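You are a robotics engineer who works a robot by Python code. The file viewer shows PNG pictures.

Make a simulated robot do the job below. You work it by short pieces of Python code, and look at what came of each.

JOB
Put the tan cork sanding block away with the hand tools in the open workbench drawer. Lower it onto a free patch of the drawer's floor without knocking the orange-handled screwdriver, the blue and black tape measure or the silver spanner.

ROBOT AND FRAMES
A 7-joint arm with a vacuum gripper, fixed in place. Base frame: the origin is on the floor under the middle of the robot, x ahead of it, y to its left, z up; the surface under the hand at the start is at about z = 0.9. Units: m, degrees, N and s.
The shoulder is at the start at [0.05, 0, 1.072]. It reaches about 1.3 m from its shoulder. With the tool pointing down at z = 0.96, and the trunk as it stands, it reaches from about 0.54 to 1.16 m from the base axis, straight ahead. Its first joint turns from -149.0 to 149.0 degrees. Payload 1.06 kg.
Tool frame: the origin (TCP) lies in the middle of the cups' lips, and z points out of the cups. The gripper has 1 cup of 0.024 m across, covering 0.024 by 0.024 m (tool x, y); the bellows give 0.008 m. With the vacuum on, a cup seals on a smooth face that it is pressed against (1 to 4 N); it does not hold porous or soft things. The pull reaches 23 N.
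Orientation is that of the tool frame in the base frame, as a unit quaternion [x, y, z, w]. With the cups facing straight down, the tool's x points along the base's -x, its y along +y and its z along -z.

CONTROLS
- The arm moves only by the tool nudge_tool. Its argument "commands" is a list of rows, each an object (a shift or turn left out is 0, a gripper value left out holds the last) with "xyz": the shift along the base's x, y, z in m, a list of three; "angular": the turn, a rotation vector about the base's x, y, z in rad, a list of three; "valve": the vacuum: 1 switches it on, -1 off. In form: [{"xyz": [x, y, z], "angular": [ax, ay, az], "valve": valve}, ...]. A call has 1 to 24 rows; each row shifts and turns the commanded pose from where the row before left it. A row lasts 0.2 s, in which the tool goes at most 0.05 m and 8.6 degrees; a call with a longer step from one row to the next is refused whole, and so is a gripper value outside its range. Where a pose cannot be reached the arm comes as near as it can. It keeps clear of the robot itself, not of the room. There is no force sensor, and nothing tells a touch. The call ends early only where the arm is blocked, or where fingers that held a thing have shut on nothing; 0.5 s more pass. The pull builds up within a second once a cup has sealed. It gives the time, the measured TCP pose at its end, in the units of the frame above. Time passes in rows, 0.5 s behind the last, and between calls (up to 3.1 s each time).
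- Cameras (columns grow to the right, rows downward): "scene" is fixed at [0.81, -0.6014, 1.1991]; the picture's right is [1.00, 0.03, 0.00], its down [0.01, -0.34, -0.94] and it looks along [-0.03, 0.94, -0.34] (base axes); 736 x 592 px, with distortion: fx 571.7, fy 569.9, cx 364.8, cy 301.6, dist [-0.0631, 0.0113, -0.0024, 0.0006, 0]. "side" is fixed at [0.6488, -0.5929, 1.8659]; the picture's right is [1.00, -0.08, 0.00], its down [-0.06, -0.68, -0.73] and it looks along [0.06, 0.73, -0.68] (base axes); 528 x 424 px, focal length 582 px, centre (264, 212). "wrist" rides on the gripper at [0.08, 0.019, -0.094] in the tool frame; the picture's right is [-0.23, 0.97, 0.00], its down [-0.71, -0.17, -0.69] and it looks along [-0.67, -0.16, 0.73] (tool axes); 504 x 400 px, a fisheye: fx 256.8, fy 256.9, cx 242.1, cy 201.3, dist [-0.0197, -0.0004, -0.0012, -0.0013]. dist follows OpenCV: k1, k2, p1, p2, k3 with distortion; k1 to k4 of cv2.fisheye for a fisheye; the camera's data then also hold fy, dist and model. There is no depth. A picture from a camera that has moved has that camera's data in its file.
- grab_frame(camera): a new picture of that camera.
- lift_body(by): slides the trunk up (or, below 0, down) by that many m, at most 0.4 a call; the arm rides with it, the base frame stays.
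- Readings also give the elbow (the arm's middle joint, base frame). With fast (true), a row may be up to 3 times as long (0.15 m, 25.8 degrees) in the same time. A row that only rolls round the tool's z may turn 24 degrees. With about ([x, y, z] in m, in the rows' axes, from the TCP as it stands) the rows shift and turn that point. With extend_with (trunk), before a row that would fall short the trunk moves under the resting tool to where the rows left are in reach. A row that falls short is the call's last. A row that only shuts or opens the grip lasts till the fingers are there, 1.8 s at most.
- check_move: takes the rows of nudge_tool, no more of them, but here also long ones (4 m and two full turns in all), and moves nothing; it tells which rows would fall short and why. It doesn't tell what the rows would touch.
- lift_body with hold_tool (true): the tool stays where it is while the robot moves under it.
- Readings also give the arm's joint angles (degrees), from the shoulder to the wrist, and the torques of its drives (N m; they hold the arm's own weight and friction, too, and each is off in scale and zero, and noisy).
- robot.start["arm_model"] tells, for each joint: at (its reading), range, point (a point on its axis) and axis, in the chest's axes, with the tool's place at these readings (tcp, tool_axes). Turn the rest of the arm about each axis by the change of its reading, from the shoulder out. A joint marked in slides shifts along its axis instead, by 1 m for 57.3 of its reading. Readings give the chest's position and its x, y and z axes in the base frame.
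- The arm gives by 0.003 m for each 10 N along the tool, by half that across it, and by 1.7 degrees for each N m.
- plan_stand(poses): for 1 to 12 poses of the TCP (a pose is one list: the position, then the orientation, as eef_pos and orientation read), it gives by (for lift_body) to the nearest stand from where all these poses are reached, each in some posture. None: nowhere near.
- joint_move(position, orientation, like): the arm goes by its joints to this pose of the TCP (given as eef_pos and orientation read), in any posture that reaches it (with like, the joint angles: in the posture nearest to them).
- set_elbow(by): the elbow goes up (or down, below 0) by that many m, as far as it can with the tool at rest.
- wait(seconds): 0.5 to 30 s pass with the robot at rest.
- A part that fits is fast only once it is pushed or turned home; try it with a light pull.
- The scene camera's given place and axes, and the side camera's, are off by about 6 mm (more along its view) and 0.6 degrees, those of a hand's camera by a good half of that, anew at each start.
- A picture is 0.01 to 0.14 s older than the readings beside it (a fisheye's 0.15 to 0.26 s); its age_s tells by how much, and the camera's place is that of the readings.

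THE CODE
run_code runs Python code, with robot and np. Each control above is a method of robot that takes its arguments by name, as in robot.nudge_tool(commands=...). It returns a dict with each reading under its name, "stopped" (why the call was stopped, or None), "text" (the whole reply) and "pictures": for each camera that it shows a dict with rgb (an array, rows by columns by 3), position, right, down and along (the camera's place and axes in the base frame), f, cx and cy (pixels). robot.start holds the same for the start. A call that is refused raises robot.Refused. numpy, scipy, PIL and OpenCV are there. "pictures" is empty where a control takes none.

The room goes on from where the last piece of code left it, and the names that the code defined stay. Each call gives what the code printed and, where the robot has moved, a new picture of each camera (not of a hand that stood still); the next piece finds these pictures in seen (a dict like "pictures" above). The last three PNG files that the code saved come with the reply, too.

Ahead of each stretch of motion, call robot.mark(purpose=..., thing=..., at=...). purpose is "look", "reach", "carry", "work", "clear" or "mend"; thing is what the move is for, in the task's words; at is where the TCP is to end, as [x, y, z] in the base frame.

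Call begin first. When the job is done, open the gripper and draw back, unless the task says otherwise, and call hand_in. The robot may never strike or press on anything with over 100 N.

Request:
begin()

```text
The code runs in /workdir/runs/start0.
t: 0.0
eef_pos: [0.7509, 0.5628, 1.1694]
orientation: [0.0, 1.0, 0.0, 0.0]
joint angles: [-38.8, 107.9, 15.0, 11.6, 0.0, -107.9, 38.7]
joint torques: [0.14, 26.37, 10.13, 8.51, -0.08, 0.08, -0.08]
elbow: [0.6779, 0.5033, 1.33]
trunk travel left (down, up): [-0.567, 0.143]
chest position: [-0.0005, -0.0002, 1.0726]
chest axes: [[1.0, 0.0002, 0.0], [-0.0002, 1.0, -0.0001], [0.0, 0.0001, 1.0]]
at 0 s; pictures: scene, wrist, side
```

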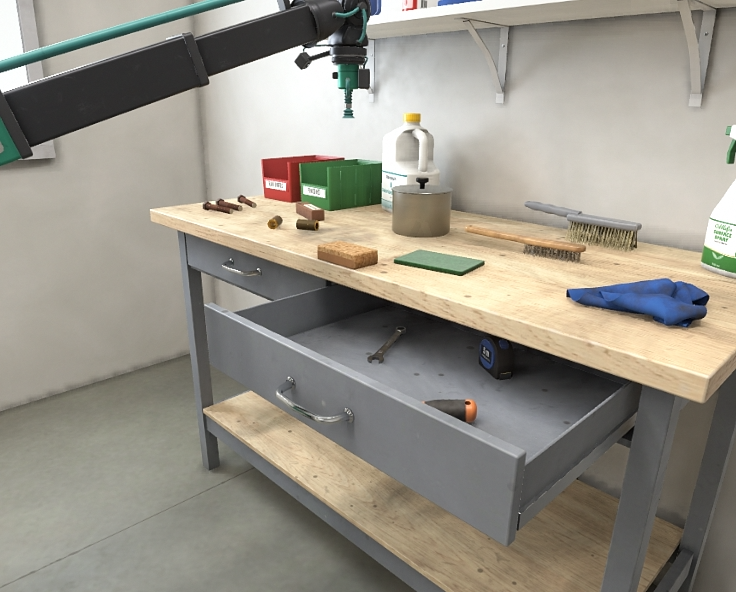

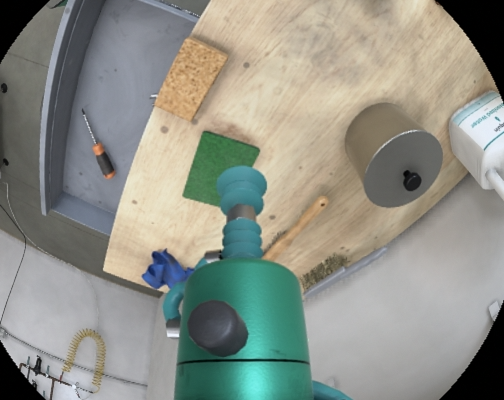

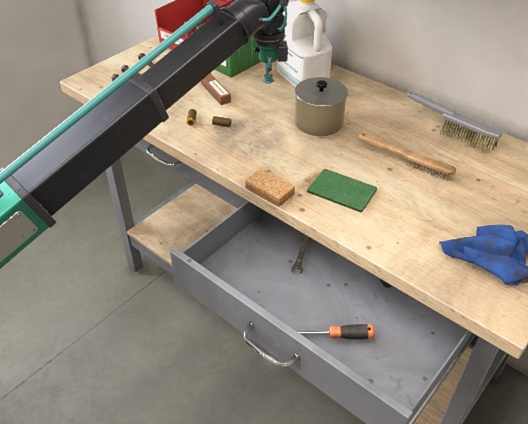

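```python
from PIL import Image
import cv2
S=robot.start
print({k:v for k,v in S.items() if k not in('pictures',)})
P=S['pictures']
for k,p in P.items():
    print(k,{a:b for a,b in p.items() if a!='rgb'})
def crop(p,box,s,name):
    im=Image.fromarray(np.asarray(p['rgb']).astype(np.uint8)).crop(box)
    im=im.resize((im.width*s,im.height*s),Image.BICUBIC); im.save(name)
crop(P['scene'],(300,220,400,290),10,'a.png')
crop(P['side'],(230,155,310,220),12,'b.png')
crop(P['wrist'],(140,25,240,135),9,'c.png')
```

```text
{'stopped': None, 'text': 't: 0.0\neef_pos: [0.7509, 0.5628, 1.1694]\norientation: [0.0, 1.0, 0.0, 0.0]\njoint angles: [-38.8, 107.9, 15.0, 11.6, 0.0, -107.9, 38.7]\njoint torques: [0.14, 26.37, 10.13, 8.51, -0.08, 0.08, -0.08]\nelbow: [0.6779, 0.5033, 1.33]\ntrunk travel left (down, up): [-0.567, 0.143]\nchest position: [-0.0005, -0.0002, 1.0726]\nchest axes: [[1.0, 0.0002, 0.0], [-0.0002, 1.0, -0.0001], [0.0, 0.0001, 1.0]]', 't': 0.0, 'eef_pos': [0.7509, 0.5628, 1.1694], 'orientation': [0.0, 1.0, 0.0, 0.0], 'joint angles': [-38.8, 107.9, 15.0, 11.6, 0.0, -107.9, 38.7], 'joint torques': [0.14, 26.37, 10.13, 8.51, -0.08, 0.08, -0.08], 'elbow': [0.6779, 0.5033, 1.33], 'trunk travel left (down, up)': [-0.567, 0.143], 'chest position': [-0.0005, -0.0002, 1.0726], 'chest axes': [[1.0, 0.0002, 0.0], [-0.0002, 1.0, -0.0001], [0.0, 0.0001, 1.0]], 'arm_model': {'at': [-38.75, 107.9, 15.04, 11.63, 0.0, -107.89, 38.74], 'range': [[-147.0, 147.0], [38.0, 138.0], [0.0, 18.0], [0.0, 18.0], [-164.0, 164.0], [-115.0, 115.0], [-172.0, 172.0]], 'point': [[0.05, -0.0001, -0.1299], [0.05, -0.0002, 0.0001], [0.512, 0.3706, 0.1914], [0.6774, 0.5034, 0.2599], [0.6774, 0.5034, 0.2599], [0.7516, 0.5629, 0.2907], [0.7516, 0.5629, 0.2257]], 'axis': [[0.0, 0.0001, -1.0], [0.6259, -0.7799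, -0.0001], [0.7421, 0.5956, 0.3074], [0.7421, 0.5956, 0.3074], [0.7421, 0.5956, 0.3074], [0.6259, -0.7799, -0.0001], [0.0, 0.0001, -1.0]], 'slides': [False, False, True, True, False, False, False], 'tcp': [0.7516, 0.5629, 0.0977], 'tool_axes': [[-1.0, -0.0002, 0.0], [-0.0002, 1.0, 0.0001], [0.0, 0.0001, -1.0]]}}
scene {'position': array([ 0.81  , -0.6014,  1.1991]), 'right': array([0.9994, 0.0345, 0.    ]), 'down': array([ 0.0117, -0.3403, -0.9402]), 'along': array([-0.0324,  0.9397, -0.3405]), 'f': 571.7, 'cx': 364.8, 'cy': 301.6, 'fy': 569.9, 'dist': array([-0.0631,  0.0113, -0.0024,  0.0006,  0.    ]), 'model': 'radial', 'age_s': 0.13}
wrist {'position': array([0.672 , 0.5822, 1.2648]), 'right': array([2.351e-01, 9.719e-01, 5.000e-04]), 'down': array([ 0.7073, -0.1714,  0.6858]), 'along': array([ 0.6666, -0.1608, -0.7279]), 'f': 256.8, 'cx': 242.1, 'cy': 201.3, 'fy': 256.9, 'dist': array([-0.0197, -0.0004, -0.0012, -0.0013]), 'model': 'fisheye', 'age_s': 0.242}
side {'position': array([ 0.6488, -0.5929,  1.8659]), 'right': array([ 0.9965, -0.0833,  0.    ]), 'down': array([-0.057 , -0.6824, -0.7287]), 'along': array([ 0.0607,  0.7262, -0.6848]), 'f': 582.5, 'cx': 264.0, 'cy': 212.0, 'age_s': 0.12}
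at 0 s; pictures: a.png, b.png, c.png
```

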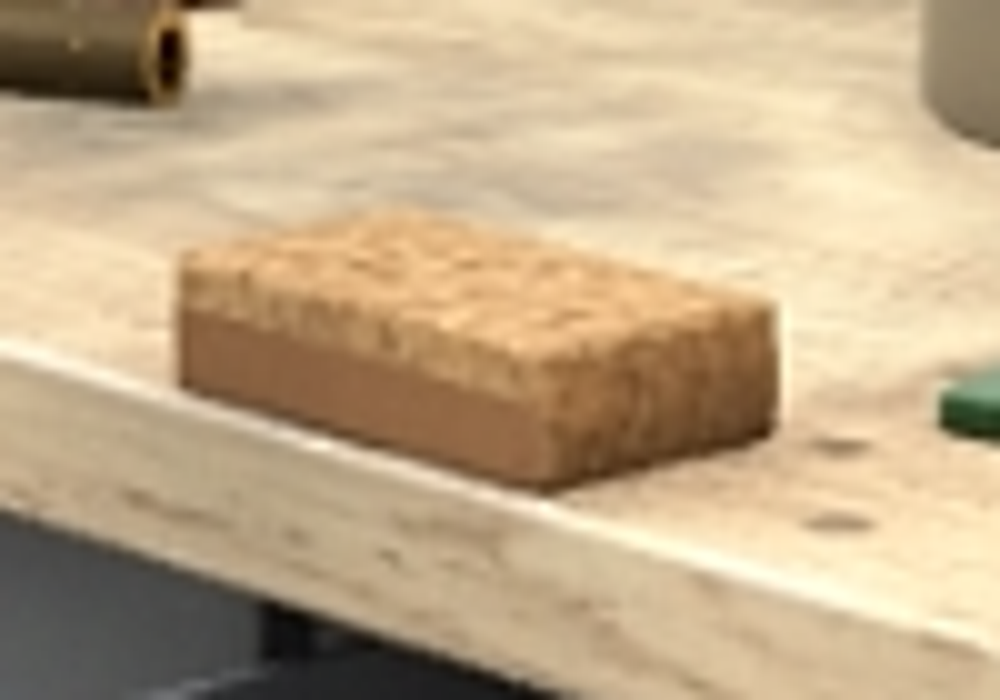

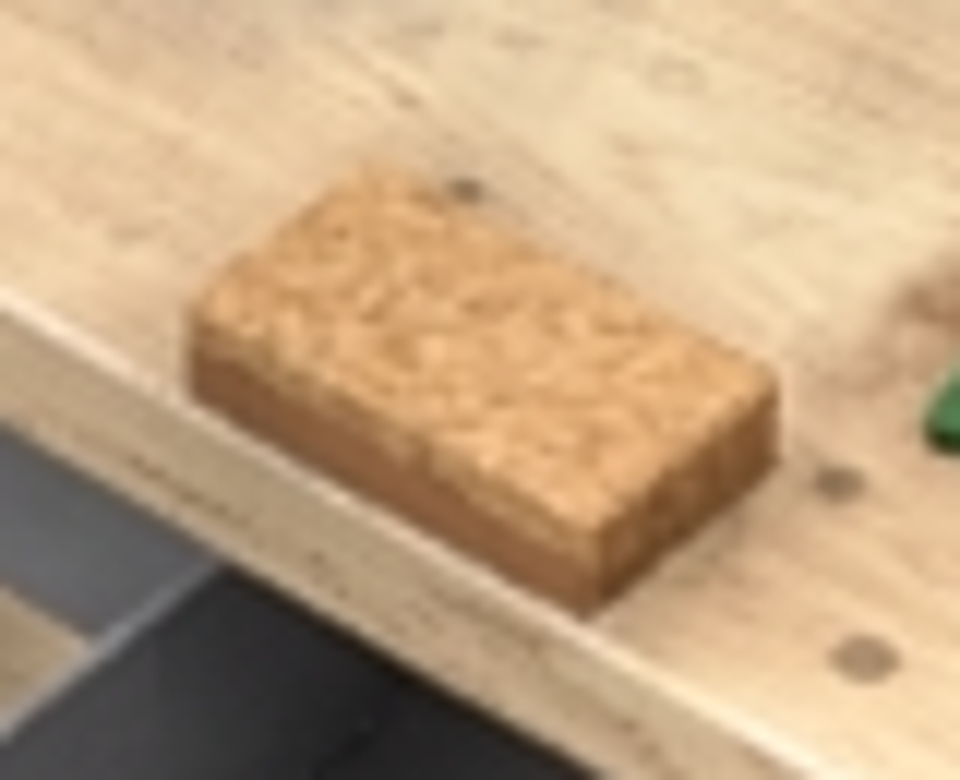

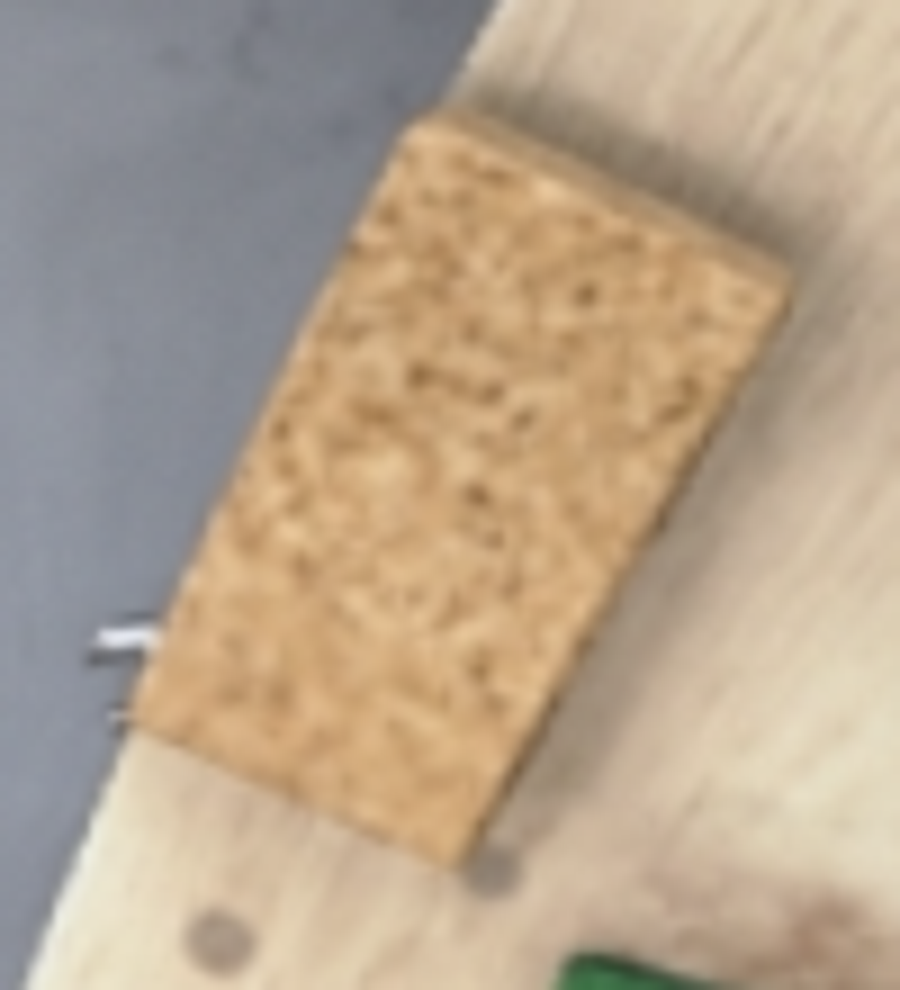

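```python
def K(p): return np.array([[p['f'],0,p['cx']],[0,p.get('fy',p['f']),p['cy']],[0,0,1.]])
def ray(p,uv):
    uv=np.array(uv,float).reshape(1,1,2)
    m=p.get('model')
    if m=='fisheye':
        x=(uv[0,0,0]-p['cx'])/p['f']; y=(uv[0,0,1]-p['cy'])/p['fy']
        rd=np.hypot(x,y); th=rd; k=p['dist']
        for i in range(30):
            th=rd/(1+k[0]*th**2+k[1]*th**4+k[2]*th**6+k[3]*th**8)
        v=np.array([np.sin(th)*x/rd,np.sin(th)*y/rd,np.cos(th)])
    else:
        n=cv2.undistortPoints(uv,K(p),np.array(p.get('dist',np.zeros(5)),float))[0,0]
        v=np.array([n[0],n[1],1.])
    d=v[0]*np.array(p['right'])+v[1]*np.array(p['down'])+v[2]*np.array(p['along'])
    return np.array(p['position'],float),d/np.linalg.norm(d)
def proj(p,X):
    X=np.array(X,float)-p['position']
    v=np.array([X@p['right'],X@p['down'],X@p['along']])
    if p.get('model')=='fisheye':
        r=np.hypot(v[0],v[1]); th=np.arctan2(r,v[2]); k=p['dist']
        rd=th*(1+k[0]*th**2+k[1]*th**4+k[2]*th**6+k[3]*th**8)
        return np.array([p['cx']+p['f']*rd*v[0]/r,p['cy']+p['fy']*rd*v[1]/r])
    return cv2.projectPoints(v.reshape(1,3),np.zeros(3),np.zeros(3),K(p),np.array(p.get('dist',np.zeros(5)),float))[0].ravel()
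def tri(obs):
    A=np.zeros((3,3));b=np.zeros(3);R=[]
    for p,uv in obs:
        o,d=ray(p,uv);M=np.eye(3)-np.outer(d,d);A+=M;b+=M@o;R.append((o,M))
    X=np.linalg.solve(A,b)
    return X,[round(float(np.linalg.norm(M@(X-o))),4) for o,M in R]
def onz(p,uv,z):
    o,d=ray(p,uv);return o+d*(z-o[2])/d[2]
def cv_(box,s,xy): return (box[0]+xy[0]/s-0.5,box[1]+xy[1]/s-0.5)
np.set_printoptions(precision=4,suppress=True)
sc=[(178,258),(395,205),(778,302),(540,362)]
sd=[(188,312),(372,160),(780,378),(597,535)]
wr=[(408,128),(785,300),(455,868),(130,718)]
for a,b,c in zip(sc,sd,wr):
    o=[(P['scene'],cv_((300,220),10,a)),(P['side'],cv_((230,155),12,b)),(P['wrist'],cv_((140,25),9,c))]
    print(tri(o),tri(o[:2])[0],tri([o[0],o[2]])[0],tri(o[1:])[0])
print('bottom')
for a,b in zip([(180,385),(545,492),(778,430)],[(190,395),(590,615),(778,462)]):
    print(tri([(P['scene'],cv_((300,220),10,a)),(P['side'],cv_((230,155),12,b))]))
print('spots')
for a,b,c in zip([(842,445),(840,522)],[(838,482),(865,657)],[(492,872),(220,941)]):
    o=[(P['scene'],cv_((300,220),10,a)),(P['side'],cv_((230,155),12,b)),(P['wrist'],cv_((140,25),9,c))]
    print(tri(o),tri(o[:2])[0],tri([o[0],o[2]])[0],tri(o[1:])[0])
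crop(P['scene'],(190,260,670,560),3,'a.png')
crop(P['side'],(160,180,490,424),4,'b.png')
crop(P['wrist'],(20,0,240,260),5,'c.png')
```

```text
(array([0.6873, 0.5065, 0.9261]), [0.0138, 0.0124, 0.0042]) [0.6846 0.5318 0.9134] [0.6841 0.5007 0.9183] [0.6918 0.5064 0.9393]
(array([0.7282, 0.551 , 0.9271]), [0.0149, 0.0133, 0.0046]) [0.7263 0.5791 0.9135] [0.725  0.5462 0.9194] [0.7323 0.5493 0.9414]
(array([0.806 , 0.4754, 0.9268]), [0.0133, 0.0124, 0.0037]) [0.8069 0.5028 0.9124] [0.8034 0.4698 0.9205] [0.8085 0.4754 0.9375]
(array([0.7637, 0.4326, 0.9258]), [0.0141, 0.0122, 0.0039]) [0.7629 0.4559 0.9128] [0.7607 0.4262 0.9194] [0.7675 0.4338 0.936 ]
bottom
(array([0.6842, 0.5374, 0.8852]), [0.0118, 0.0118])
(array([0.763 , 0.4625, 0.8848]), [0.0111, 0.0111])
(array([0.8076, 0.5073, 0.8848]), [0.011, 0.011])
spots
(array([0.819 , 0.4726, 0.8994]), [0.0138, 0.0125, 0.0041]) [0.8201 0.502  0.8832] [0.8165 0.4669 0.893 ] [0.8214 0.4726 0.9109]
(array([0.818 , 0.42  , 0.8994]), [0.0131, 0.012, 0.0039]) [0.8193 0.4476 0.8833] [0.8157 0.4135 0.8932] [0.8203 0.4208 0.9101]
at 0 s; pictures: a.png, b.png, c.png
```

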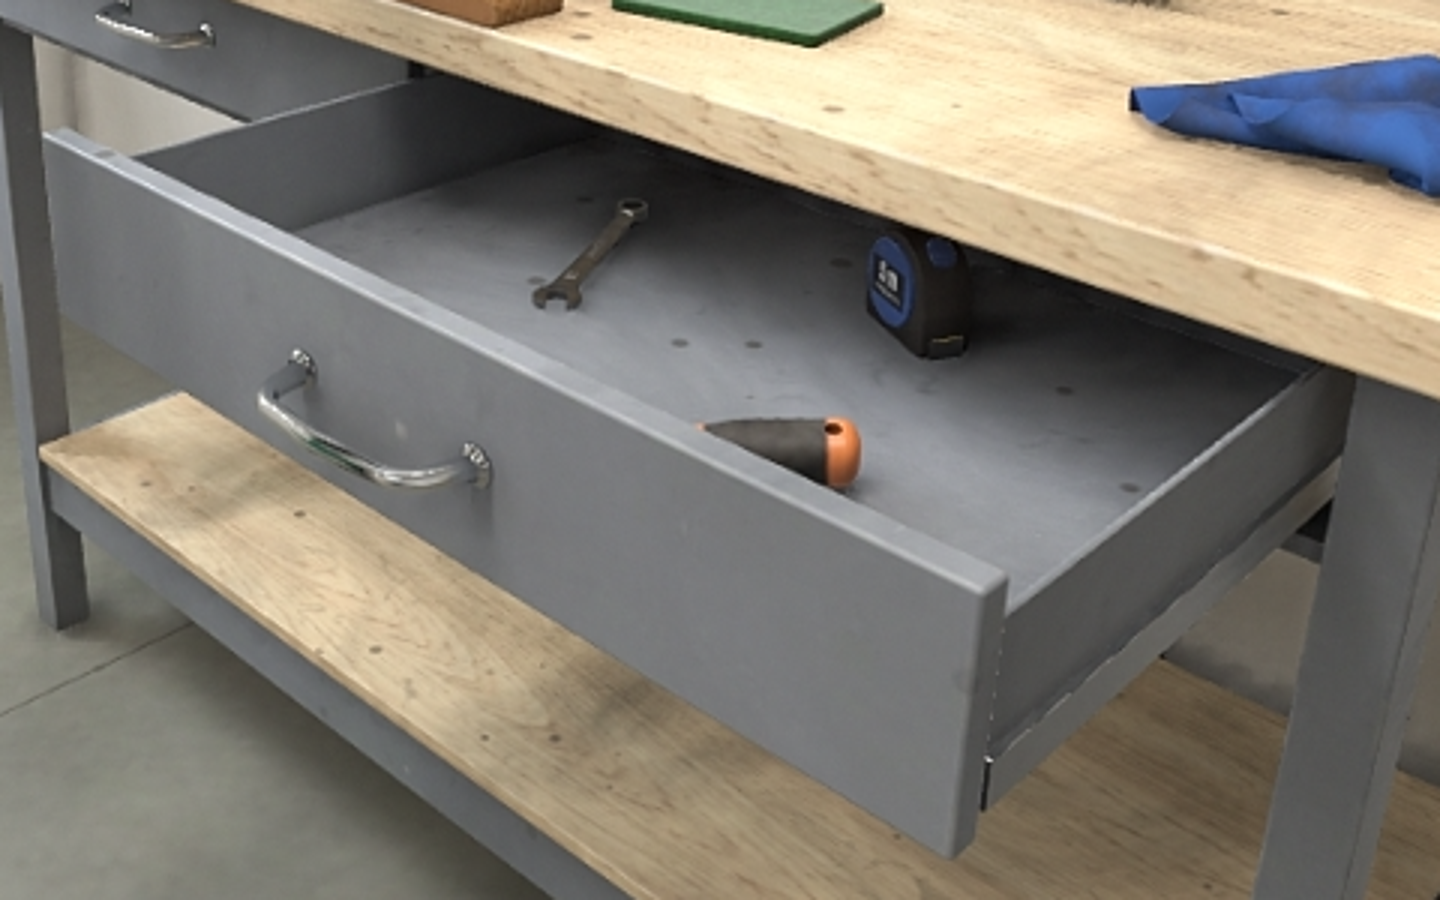

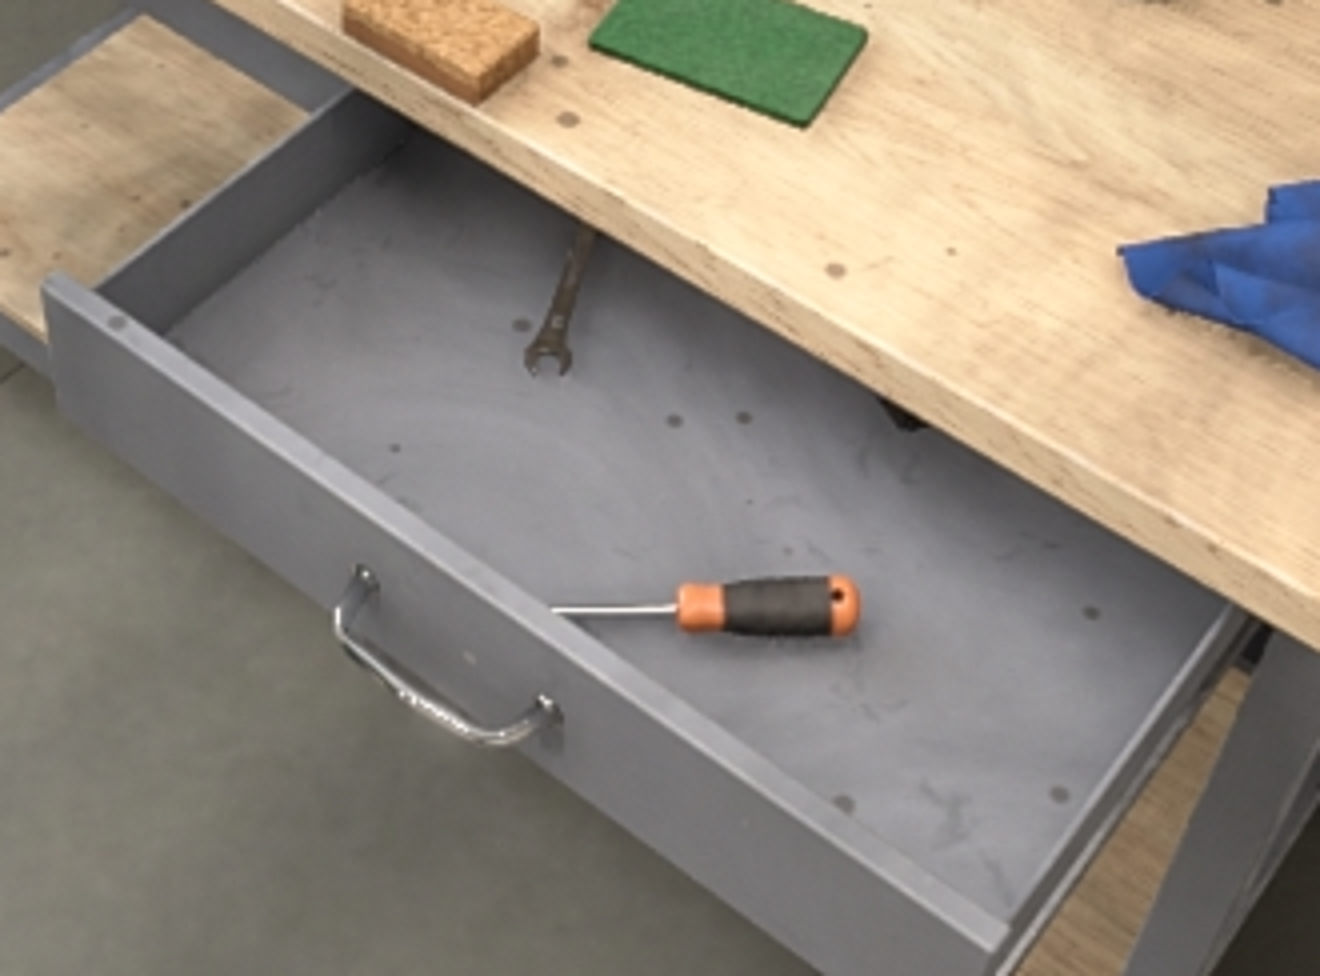

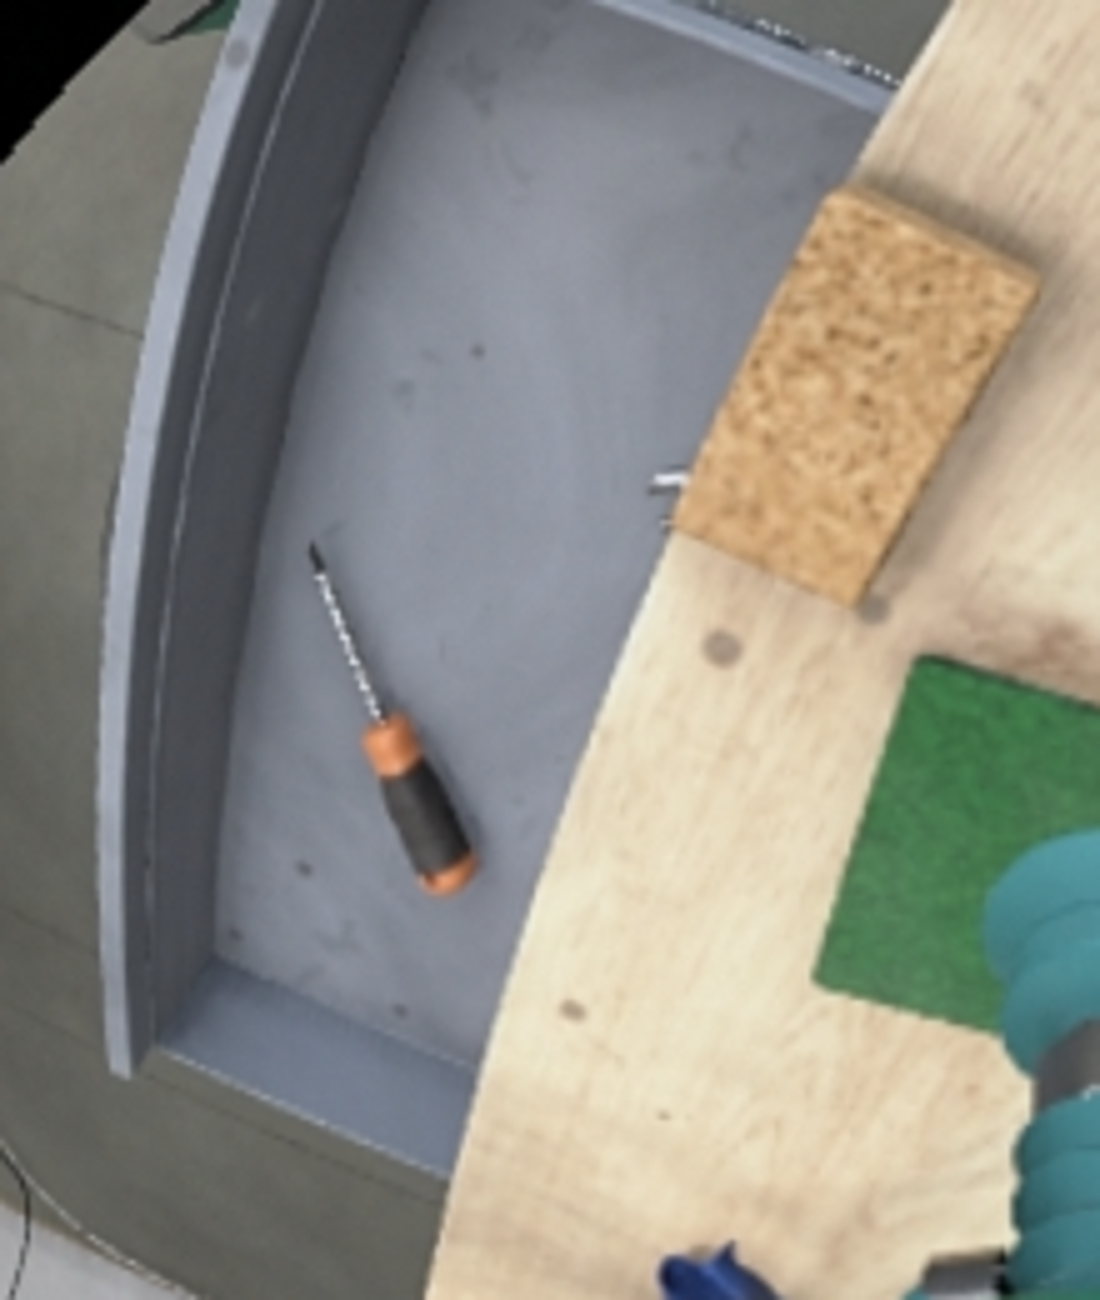

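```python
crop(P['scene'],(290,0,390,130),8,'a.png')
crop(P['side'],(230,0,310,100),10,'b.png')
crop(P['wrist'],(180,140,300,280),7,'c.png')
print(proj(P['scene'],S['eef_pos']),proj(P['side'],S['eef_pos']),proj(P['wrist'],S['eef_pos']))
```

```text
[355.1211 112.353 ] [266.4107  85.614 ] [241.376  188.3919]
at 0 s; pictures: a.png, b.png, c.png
```

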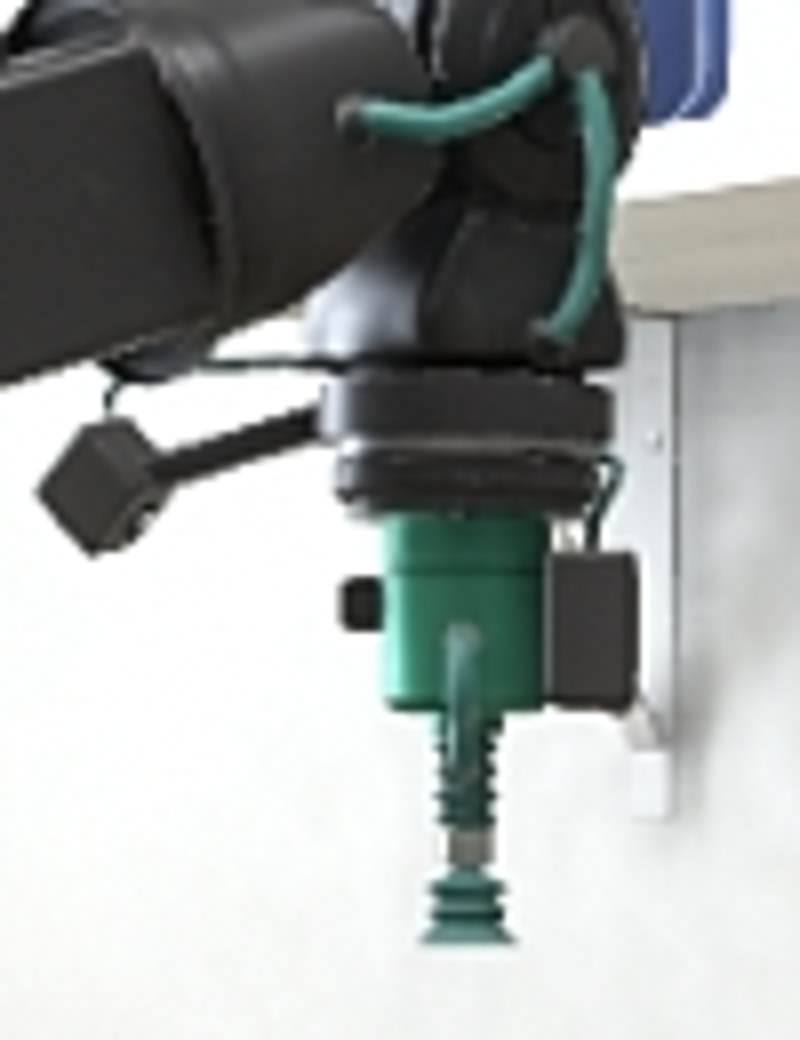

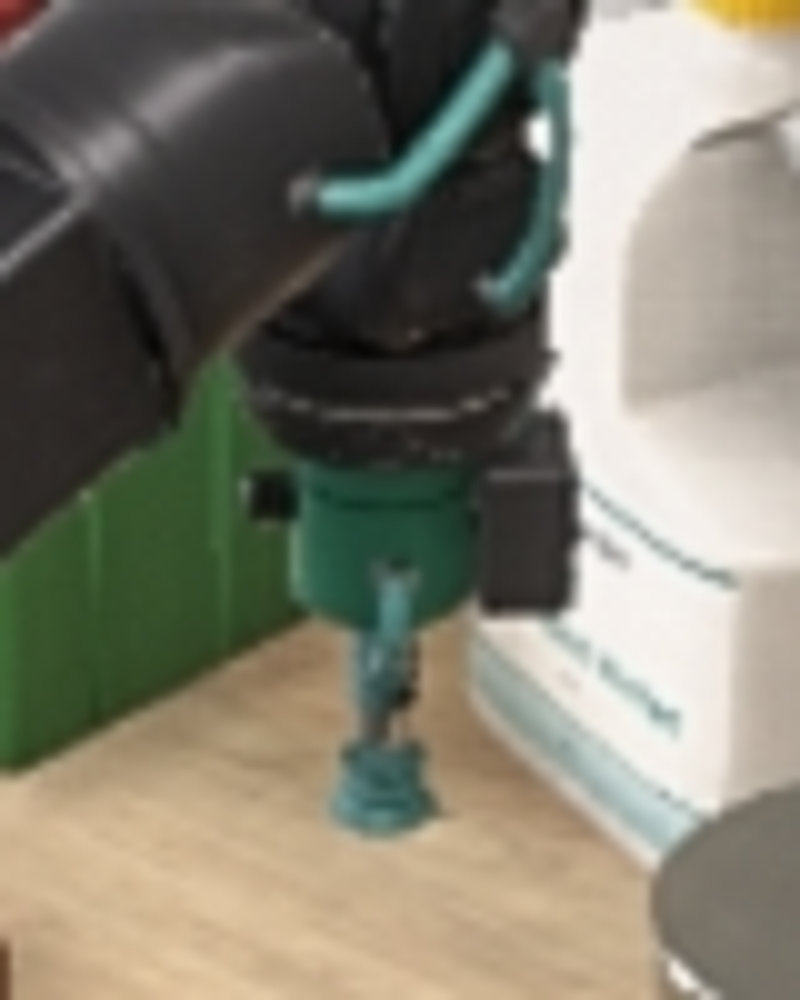

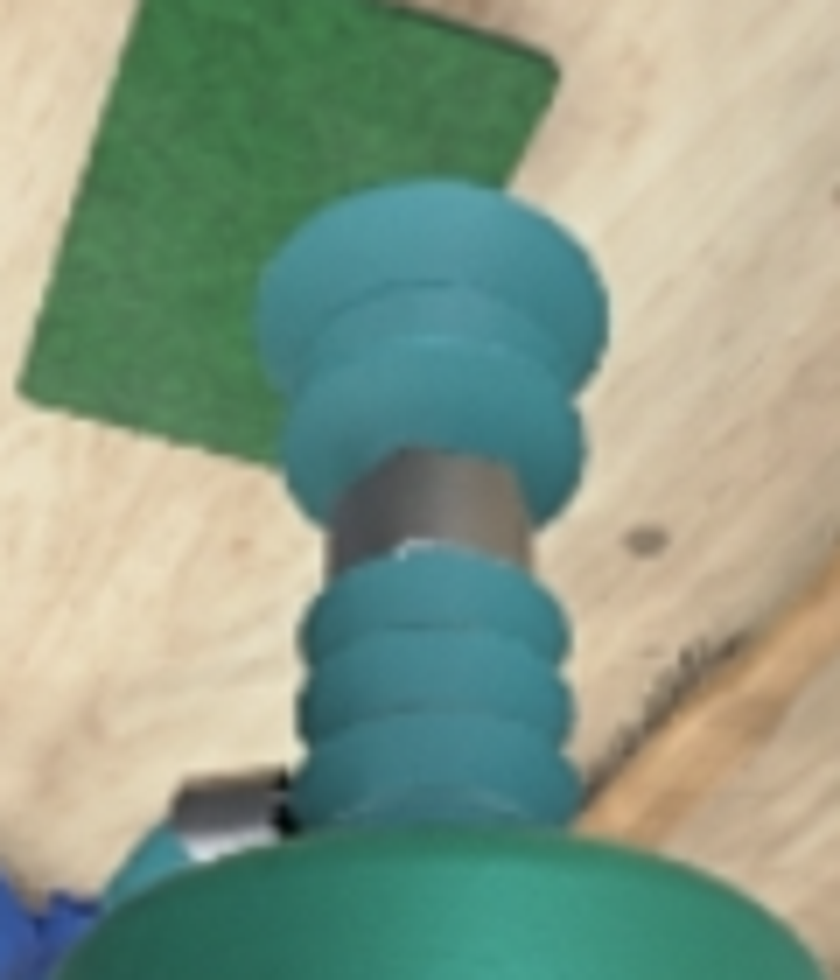

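```python
from scipy.optimize import least_squares
from scipy.spatial.transform import Rotation as Rot
A=lambda xy:cv_((190,260),3,xy); B=lambda xy:cv_((160,180),4,xy); C=lambda xy:cv_((20,0),5,xy)
pts={}
for i,(a,b,c) in enumerate(zip(sc,sd,wr)):
    pts['blk%d'%i]=('top',{'scene':cv_((300,220),10,a),'side':cv_((230,155),12,b),'w0':cv_((140,25),9,c)})
for i,(a,b) in enumerate(zip([(180,385),(545,492),(778,430)],[(190,395),(590,615),(778,462)])):
    pts['bb%d'%i]=('tab',{'scene':cv_((300,220),10,a),'side':cv_((230,155),12,b)})
for i,(a,b,c) in enumerate(zip([(842,445),(840,522)],[(838,482),(865,657)],[(492,872),(220,941)])):
    pts['sp%d'%i]=('tab',{'scene':cv_((300,220),10,a),'side':cv_((230,155),12,b),'w0':cv_((140,25),9,c)})
pts['sp2']=('tab',{'scene':A((833,108)),'side':B((836,270)),'w0':C((572,1010))})
pts['sp3']=('tab',{'scene':A((957,105)),'side':B((952,251)),'w0':C((664,1115))})
pts['f0']=('flo',{'scene':A((680,343)),'side':B((674,421))})
pts['f1']=('flo',{'scene':A((753,344)),'side':B((743,417))})
pts['f2']=('flo',{'scene':A((1065,390)),'side':B((1091,612))})
pts['f3']=('flo',{'scene':A((1129,488)),'side':B((1059,794)),'w0':C((401,1010))})
pts['f4']=('flo',{'side':B((395,448)),'w0':C((477,351))})
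pts['f5']=('flo',{'scene':A((535,281)),'side':B((521,325))})
pts['rim0']=('rim',{'scene':A((103,152)),'side':B((117,323)),'w0':C((237,53))})
pts['rim1']=('rim',{'scene':A((1006,574)),'side':B((1008,930)),'w0':C((131,1078))})
pts['rim2']=('rim',{'scene':A((983,590)),'side':B((993,952)),'w0':C((109,1073))})
pts['rim3']=('rim',{'scene':A((62,128)),'side':B((57,272))})
pts['pad0']=(None,{'scene':A((815,38)),'side':B((806,121)),'w0':C((813,978))})
pts['cloth']=(None,{'scene':A((1131,88)),'side':B((1118,247))})
tcpobs=[('scene',S['eef_pos'],cv_((290,0),8,(468,941))),('side',S['eef_pos'],cv_((230,0),10,(382,808))),('w0',S['eef_pos'],cv_((180,140),7,(433,318)))]
views={'scene':P['scene'],'side':P['side'],'w0':P['wrist']}
def adj(p,x):
    q=dict(p);R=np.array([p['right'],p['down'],p['along']]).T
    u,_,vt=np.linalg.svd(R);R=u@vt
    q['position']=np.array(p['position'])+R@x[:3]
    R2=R@Rot.from_rotvec(x[3:6]).as_matrix()
    q['right'],q['down'],q['along']=R2.T
    return q
def ba():
    names=list(pts);planes=sorted({v[0] for v in pts.values() if v[0]})
    X0=np.array([tri([(views[k],uv) for k,uv in pts[n][1].items()])[0] for n in names])
    z0=[np.mean([X0[i,2] for i,n in enumerate(names) if pts[n][0]==pl]) for pl in planes]
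    def cams(x): return {k:adj(v,x[0:6] if k=='scene' else x[6:12] if k=='side' else x[12:18]) for k,v in views.items()}
    sg=np.r_[[.004,.004,.008],[np.radians(.45)]*3];sg=np.r_[sg,sg,sg*.55]
    def f(x):
        c=cams(x);r=list(x[:18]/sg);zs=dict(zip(planes,x[18:18+len(planes)]));X=x[18+len(planes):].reshape(-1,3)
        for n,p in zip(names,X):
            for k,uv in pts[n][1].items(): r+=list((proj(c[k],p)-uv)/0.6)
            if pts[n][0]: r.append((p[2]-zs[pts[n][0]])/0.0007)
        for k,p,uv in tcpobs: r+=list((proj(c[k],p)-uv)/(0.6 if k[0]=='s' else 2))
        return np.array(r)
    s=least_squares(f,np.r_[np.zeros(18),z0,X0.ravel()],x_scale=0.01)
    cov=np.linalg.inv(s.jac.T@s.jac);sdv=np.sqrt(np.diag(cov))
    print('cost',s.cost,len(s.fun)-len(s.x),s.x[:18]/sg)
    print(dict(zip(planes,zip(s.x[18:18+len(planes)].round(4),sdv[18:18+len(planes)].round(4)))))
    X=dict(zip(names,s.x[18+len(planes):].reshape(-1,3)))
    return cams(s.x),X,dict(zip(planes,s.x[18:18+len(planes)])),s.x[:18]
CM,X,Z,cx=ba()
for n in X: print(n,X[n])
b=np.array([X['blk%d'%i] for i in range(4)]);print(b.mean(0),[np.linalg.norm(b[i]-b[(i+1)%4]) for i in range(4)])
```

```text
cost 1430.437884776074 72 [-1.5809 -0.6531 -0.0113  0.9056  1.5834  3.6479  2.1384  1.7402  1.7523
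 -0.3284 -1.3653 -0.27    0.0947  0.2293 -1.0777  0.1011 -0.4062 -0.6425]
{'flo': (np.float64(0.7717), np.float64(0.0023)), 'rim': (np.float64(0.8597), np.float64(0.002)), 'tab': (np.float64(0.8999), np.float64(0.0016)), 'top': (np.float64(0.9289), np.float64(0.0015))}
blk0 [0.6876 0.503  0.9292]
blk1 [0.7288 0.5475 0.9292]
blk2 [0.8062 0.471  0.9286]
blk3 [0.7636 0.4283 0.9286]
bb0 [0.687  0.5108 0.9004]
bb1 [0.7631 0.4359 0.9   ]
bb2 [0.8068 0.4788 0.8999]
sp0 [0.8192 0.4683 0.9002]
sp1 [0.8179 0.4153 0.9003]
sp2 [0.9518 0.2805 0.8996]
sp3 [1.0208 0.2896 0.8988]
f0 [0.8691 0.2764 0.7691]
f1 [0.9103 0.2754 0.7689]
f2 [1.0617 0.1532 0.7761]
f3 [1.0451 0.0495 0.7773]
f4 [0.7023 0.2954 0.7691]
f5 [0.7865 0.3612 0.7696]
rim0 [0.5443 0.311  0.862 ]
rim1 [ 0.9563 -0.0948  0.8576]
rim2 [ 0.9461 -0.1051  0.8581]
rim3 [0.5074 0.3579 0.861 ]
pad0 [0.9575 0.3944 0.9051]
cloth [1.1142 0.2865 0.9029]
[0.7465 0.4875 0.9289] [np.float64(0.060615957579446864), np.float64(0.10888828132534839), np.float64(0.06032910620887138), np.float64(0.1065679837920477)]
at 0 s; pictures: none, as the robot has not moved
```

```python
def res():
    for n in pts: print(n,{k:(proj(CM[k],X[n])-uv).round(1).tolist() for k,uv in pts[n][1].items()})
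    for k,p,uv in tcpobs: print(k,proj(CM[k],p)-uv)
res()
```

```text
blk0 {'scene': [-0.5, 0.8], 'side': [0.2, -0.5], 'w0': [0.1, 0.3]}
blk1 {'scene': [-0.3, 0.5], 'side': [0.3, -0.1], 'w0': [0.1, 0.0]}
blk2 {'scene': [-0.7, -0.4], 'side': [0.5, 0.2], 'w0': [0.1, 0.2]}
blk3 {'scene': [0.3, -0.3], 'side': [-0.2, -0.1], 'w0': [-0.2, -0.1]}
bb0 {'scene': [0.1, 1.1], 'side': [-0.1, -0.5]}
bb1 {'scene': [0.2, 0.3], 'side': [-0.2, -0.1]}
bb2 {'scene': [-0.1, 0.0], 'side': [0.2, -0.0]}
sp0 {'scene': [-0.1, -0.3], 'side': [0.7, 0.7], 'w0': [0.2, -0.4]}
sp1 {'scene': [-0.1, -0.3], 'side': [0.5, 0.9], 'w0': [0.3, -0.4]}
sp2 {'scene': [0.0, -1.7], 'side': [0.7, 1.4], 'w0': [0.3, -1.0]}
sp3 {'scene': [-0.3, -2.7], 'side': [1.1, 1.6], 'w0': [0.0, -1.1]}
f0 {'scene': [-0.3, -5.9], 'side': [0.6, 4.6]}
f1 {'scene': [-0.3, -6.3], 'side': [0.6, 4.9]}
f2 {'scene': [5.9, 8.2], 'side': [-9.1, -7.3]}
f3 {'scene': [-5.3, 13.2], 'side': [4.7, -11.7], 'w0': [1.2, 6.2]}
f4 {'side': [-0.5, -4.1], 'w0': [-2.9, 1.5]}
f5 {'scene': [-0.1, -5.1], 'side': [0.3, 3.7]}
rim0 {'scene': [1.5, 2.7], 'side': [-1.2, 0.0], 'w0': [0.4, -0.8]}
rim1 {'scene': [0.7, -3.4], 'side': [-0.1, 3.3], 'w0': [-0.5, -1.8]}
rim2 {'scene': [0.9, -3.2], 'side': [-0.4, 3.4], 'w0': [0.1, -2.5]}
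rim3 {'scene': [1.3, 2.4], 'side': [-1.6, -0.9]}
pad0 {'scene': [-0.5, -1.4], 'side': [1.0, 1.7], 'w0': [0.6, -0.6]}
cloth {'scene': [-0.9, 0.1], 'side': [1.2, -0.0]}
scene [-2.0253  1.3026]
side [ 1.4592 -0.7224]
w0 [0.1125 3.066 ]
at 0 s; pictures: none, as the robot has not moved
```

```python
pts['f2']=('flo',{'scene':A((1129,488)),'side':B((1091,612))})
pts['f3']=('flo',{'side':B((1059,794)),'w0':C((401,1010))})
CM,X,Z,cx=ba();res()
for n in X: print(n,X[n])
b=np.array([X['blk%d'%i] for i in range(4)]);print(b.mean(0),[np.linalg.norm(b[i]-b[(i+1)%4]) for i in range(4)])
zf=Z['flo']
print('spanner',onz(CM['side'],B((548,372)),zf),onz(CM['scene'],A((555,303)),zf),onz(CM['scene'],A((633,208)),zf+.003))
print('screwdr',onz(CM['w0'],C((312,542)),zf+.005),onz(CM['w0'],C((455,893)),zf+.015),onz(CM['side'],B((860,605)),zf+.015))
print('tape',onz(CM['scene'],A((925,358)),zf),onz(CM['scene'],A((868,312)),zf))
print('left wall floor',onz(CM['side'],B((170,335)),zf),onz(CM['side'],B((405,143)),zf))
print('front wall floor',[onz(CM['w0'],C(u),zf) for u in [(428,0),(335,240),(262,540),(215,955)]])
print('bench edge',[onz(CM['w0'],C(u),Z['tab']) for u in [(955,0),(860,160),(670,540),(430,1290)]])
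```

```text
cost 8.94223106997656 70 [-0.1707 -0.0264  0.3507  1.0415  1.5932  0.1731  0.6072 -0.0025 -0.2106
 -1.1636 -0.4401 -0.4566  0.0035  0.7273 -0.4865 -0.4171  0.1581  0.2066]
{'flo': (np.float64(0.7469), np.float64(0.0024)), 'rim': (np.float64(0.8588), np.float64(0.002)), 'tab': (np.float64(0.8998), np.float64(0.0016)), 'top': (np.float64(0.9265), np.float64(0.0015))}
blk0 {'scene': [-0.2, 0.2], 'side': [0.1, -0.4], 'w0': [-0.0, 0.1]}
blk1 {'scene': [0.3, 0.3], 'side': [0.0, -0.1], 'w0': [-0.1, -0.2]}
blk2 {'scene': [-0.2, 0.2], 'side': [-0.0, 0.0], 'w0': [0.1, 0.2]}
blk3 {'scene': [0.5, -0.1], 'side': [-0.4, -0.2], 'w0': [-0.2, -0.1]}
bb0 {'scene': [-0.0, 0.1], 'side': [0.0, -0.0]}
bb1 {'scene': [0.2, -0.0], 'side': [-0.2, 0.1]}
bb2 {'scene': [0.1, 0.1], 'side': [-0.1, -0.0]}
sp0 {'scene': [0.0, -0.2], 'side': [0.1, 0.0], 'w0': [-0.1, -0.1]}
sp1 {'scene': [-0.2, -0.2], 'side': [0.1, 0.2], 'w0': [0.1, 0.1]}
sp2 {'scene': [0.0, 0.1], 'side': [-0.1, 0.1], 'w0': [0.2, 0.1]}
sp3 {'scene': [0.0, -0.2], 'side': [-0.1, 0.2], 'w0': [0.0, -0.0]}
f0 {'scene': [-0.1, -0.0], 'side': [0.2, 0.0]}
f1 {'scene': [-0.0, -0.1], 'side': [0.1, 0.0]}
f2 {'scene': [0.1, -0.1], 'side': [-0.2, 0.1]}
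f3 {'side': [0.0, -0.0], 'w0': [-0.0, -0.0]}
f4 {'side': [0.0, 0.2], 'w0': [0.2, -0.1]}
f5 {'scene': [0.0, -0.1], 'side': [-0.1, 0.1]}
rim0 {'scene': [-0.0, 0.2], 'side': [0.0, -0.2], 'w0': [-0.1, 0.0]}
rim1 {'scene': [-0.2, 0.0], 'side': [0.4, -0.2], 'w0': [-0.5, 0.2]}
rim2 {'scene': [-0.0, 0.1], 'side': [0.2, -0.1], 'w0': [0.2, -0.5]}
rim3 {'scene': [-0.1, -0.1], 'side': [0.1, 0.1]}
pad0 {'scene': [-0.2, -0.1], 'side': [-0.1, 0.6], 'w0': [0.3, 0.4]}
cloth {'scene': [-0.0, 0.0], 'side': [0.0, -0.0]}
scene [ 0.0873 -0.1361]
side [ 0.1247 -0.1018]
w0 [-0.1825  0.0171]
blk0 [0.6909 0.503  0.9265]
blk1 [0.7322 0.5477 0.9267]
blk2 [0.8099 0.4711 0.9266]
blk3 [0.7672 0.4282 0.9263]
bb0 [0.6908 0.506  0.8999]
bb1 [0.7672 0.4321 0.8998]
bb2 [0.8107 0.4755 0.8999]
sp0 [0.8229 0.4683 0.8997]
sp1 [0.8218 0.4152 0.8998]
sp2 [0.9565 0.2802 0.9   ]
sp3 [1.0257 0.2896 0.8998]
f0 [0.8802 0.3021 0.7468]
f1 [0.9228 0.3018 0.7468]
f2 [1.0949 0.145  0.7468]
f3 [1.0453 0.0328 0.7469]
f4 [0.7072 0.2937 0.747 ]
f5 [0.7944 0.3872 0.7468]
rim0 [0.5485 0.3099 0.8588]
rim1 [ 0.964  -0.0961  0.8585]
rim2 [ 0.9538 -0.1066  0.8591]
rim3 [0.5129 0.3519 0.8587]
pad0 [0.9615 0.3942 0.9063]
cloth [1.1132 0.2709 0.9162]
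[0.7501 0.4875 0.9265] [np.float64(0.06083655235480814), np.float64(0.10914312554878856), np.float64(0.06048779718149012), np.float64(0.10686137065078252)]
spanner [0.8072 0.3473 0.7469] [0.8072 0.3544 0.7469] [0.8602 0.5032 0.7499]
screwdr [0.7552 0.1676 0.7519] [0.9662 0.1407 0.7619] [0.9606 0.15   0.7619]
tape [1.02   0.2856 0.7469] [0.9972 0.3463 0.7469]
left wall floor [0.5708 0.3966 0.7469] [0.7331 0.5602 0.7469]
front wall floor [array([0.5458, 0.3317, 0.7469]), array([0.6269, 0.2484, 0.7469]), array([0.7424, 0.135 , 0.7469]), array([ 0.9656, -0.0875,  0.7469])]
bench edge [array([0.6469, 0.5464, 0.8998]), array([0.6849, 0.509 , 0.8998]), array([0.7799, 0.4136, 0.8998]), array([1.1348, 0.06  , 0.8998])]
at 0 s; pictures: none, as the robot has not moved
```

```python
def rows_of(path,start,**kw):
    out=[];p=np.array(start,float)
    for q in path:
        out.append(dict(xyz=[float(v) for v in np.array(q)-p],**kw));p=np.array(q)
    return out
def show(r): print(r['text'],r['stopped'])
blk=b.mean(0)
p0=np.array(S['eef_pos']);p1=np.array([blk[0],blk[1],0.955])
ss=lambda t:(lambda t:t*t*(3-2*t))(np.clip(t,0,1))
N=8
path=[np.r_[p0[:2]+(p1-p0)[:2]*ss(t/0.85),p0[2]+(p1-p0)[2]*ss(t)] for t in np.arange(1,N+1)/N]
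rows=rows_of(path,p0);print([round(np.linalg.norm(r['xyz']),3) for r in rows])
print(robot.check_move(commands=rows)['text'])
robot.mark(purpose='reach',thing='tan cork sanding block',at=[float(blk[0]),float(blk[1]),0.923])
r=robot.nudge_tool(commands=rows);show(r)
```

```text
[np.float64(0.01), np.float64(0.027), np.float64(0.038), np.float64(0.043), np.float64(0.042), np.float64(0.036), np.float64(0.024), np.float64(0.009)]
every row is in reach
t: 2.1
eef_pos: [0.7499, 0.4877, 0.9567]
orientation: [0.0, 1.0, 0.0, 0.0]
joint angles: [-34.8, 95.1, 12.4, 9.2, 0.0, -95.1, 34.8]
joint torques: [-0.81, 25.07, 2.7, 1.99, -0.09, 0.23, -0.03]
elbow: [0.6669, 0.4291, 1.1412]
joints allow a turn about the tool's z of: [130.0, -200.0]
trunk travel left (down, up): [-0.567, 0.143]
chest position: [-0.0005, -0.0003, 1.0726]
chest axes: [[1.0, 0.0, 0.0], [0.0, 1.0, -0.0001], [0.0, 0.0001, 1.0]] None
at 2 s; pictures: scene, wrist, side
```

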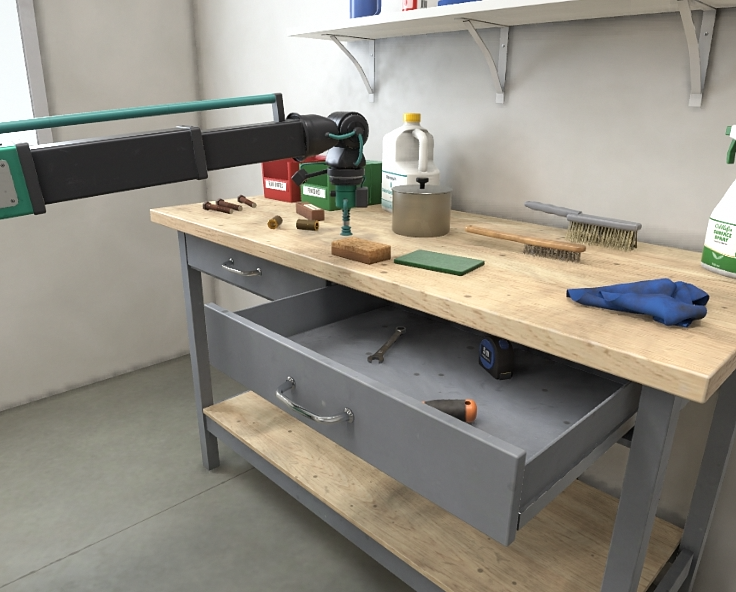

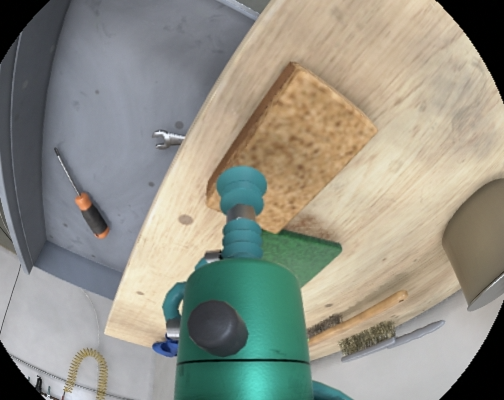

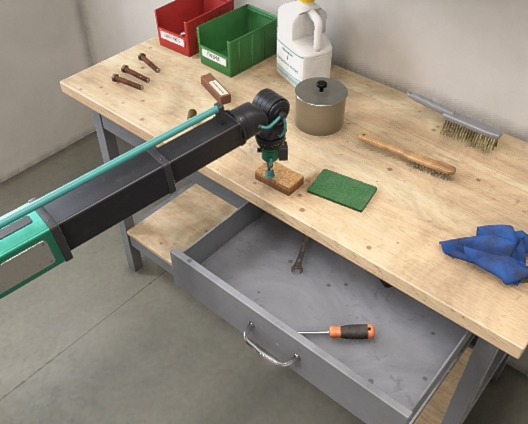

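```python
P1=dict(seen);r1=r
crop(P1['scene'],(310,210,410,280),10,'a.png')
crop(P1['side'],(240,145,320,210),12,'b.png')
crop(P1['wrist'],(170,50,390,250),5,'c.png')
print({a:b for a,b in P1['wrist'].items() if a!='rgb'})
```

```text
{'position': array([0.6703, 0.5059, 1.0483]), 'right': array([0.2346, 0.9722, 0.0007]), 'down': array([ 0.7089, -0.1715,  0.6841]), 'along': array([ 0.6651, -0.16  , -0.7294]), 'f': 256.8, 'cx': 242.1, 'cy': 201.3, 'fy': 256.9, 'dist': array([-0.0197, -0.0004, -0.0012, -0.0013]), 'model': 'fisheye', 'age_s': 0.246}
at 2 s; pictures: a.png, b.png, c.png
```

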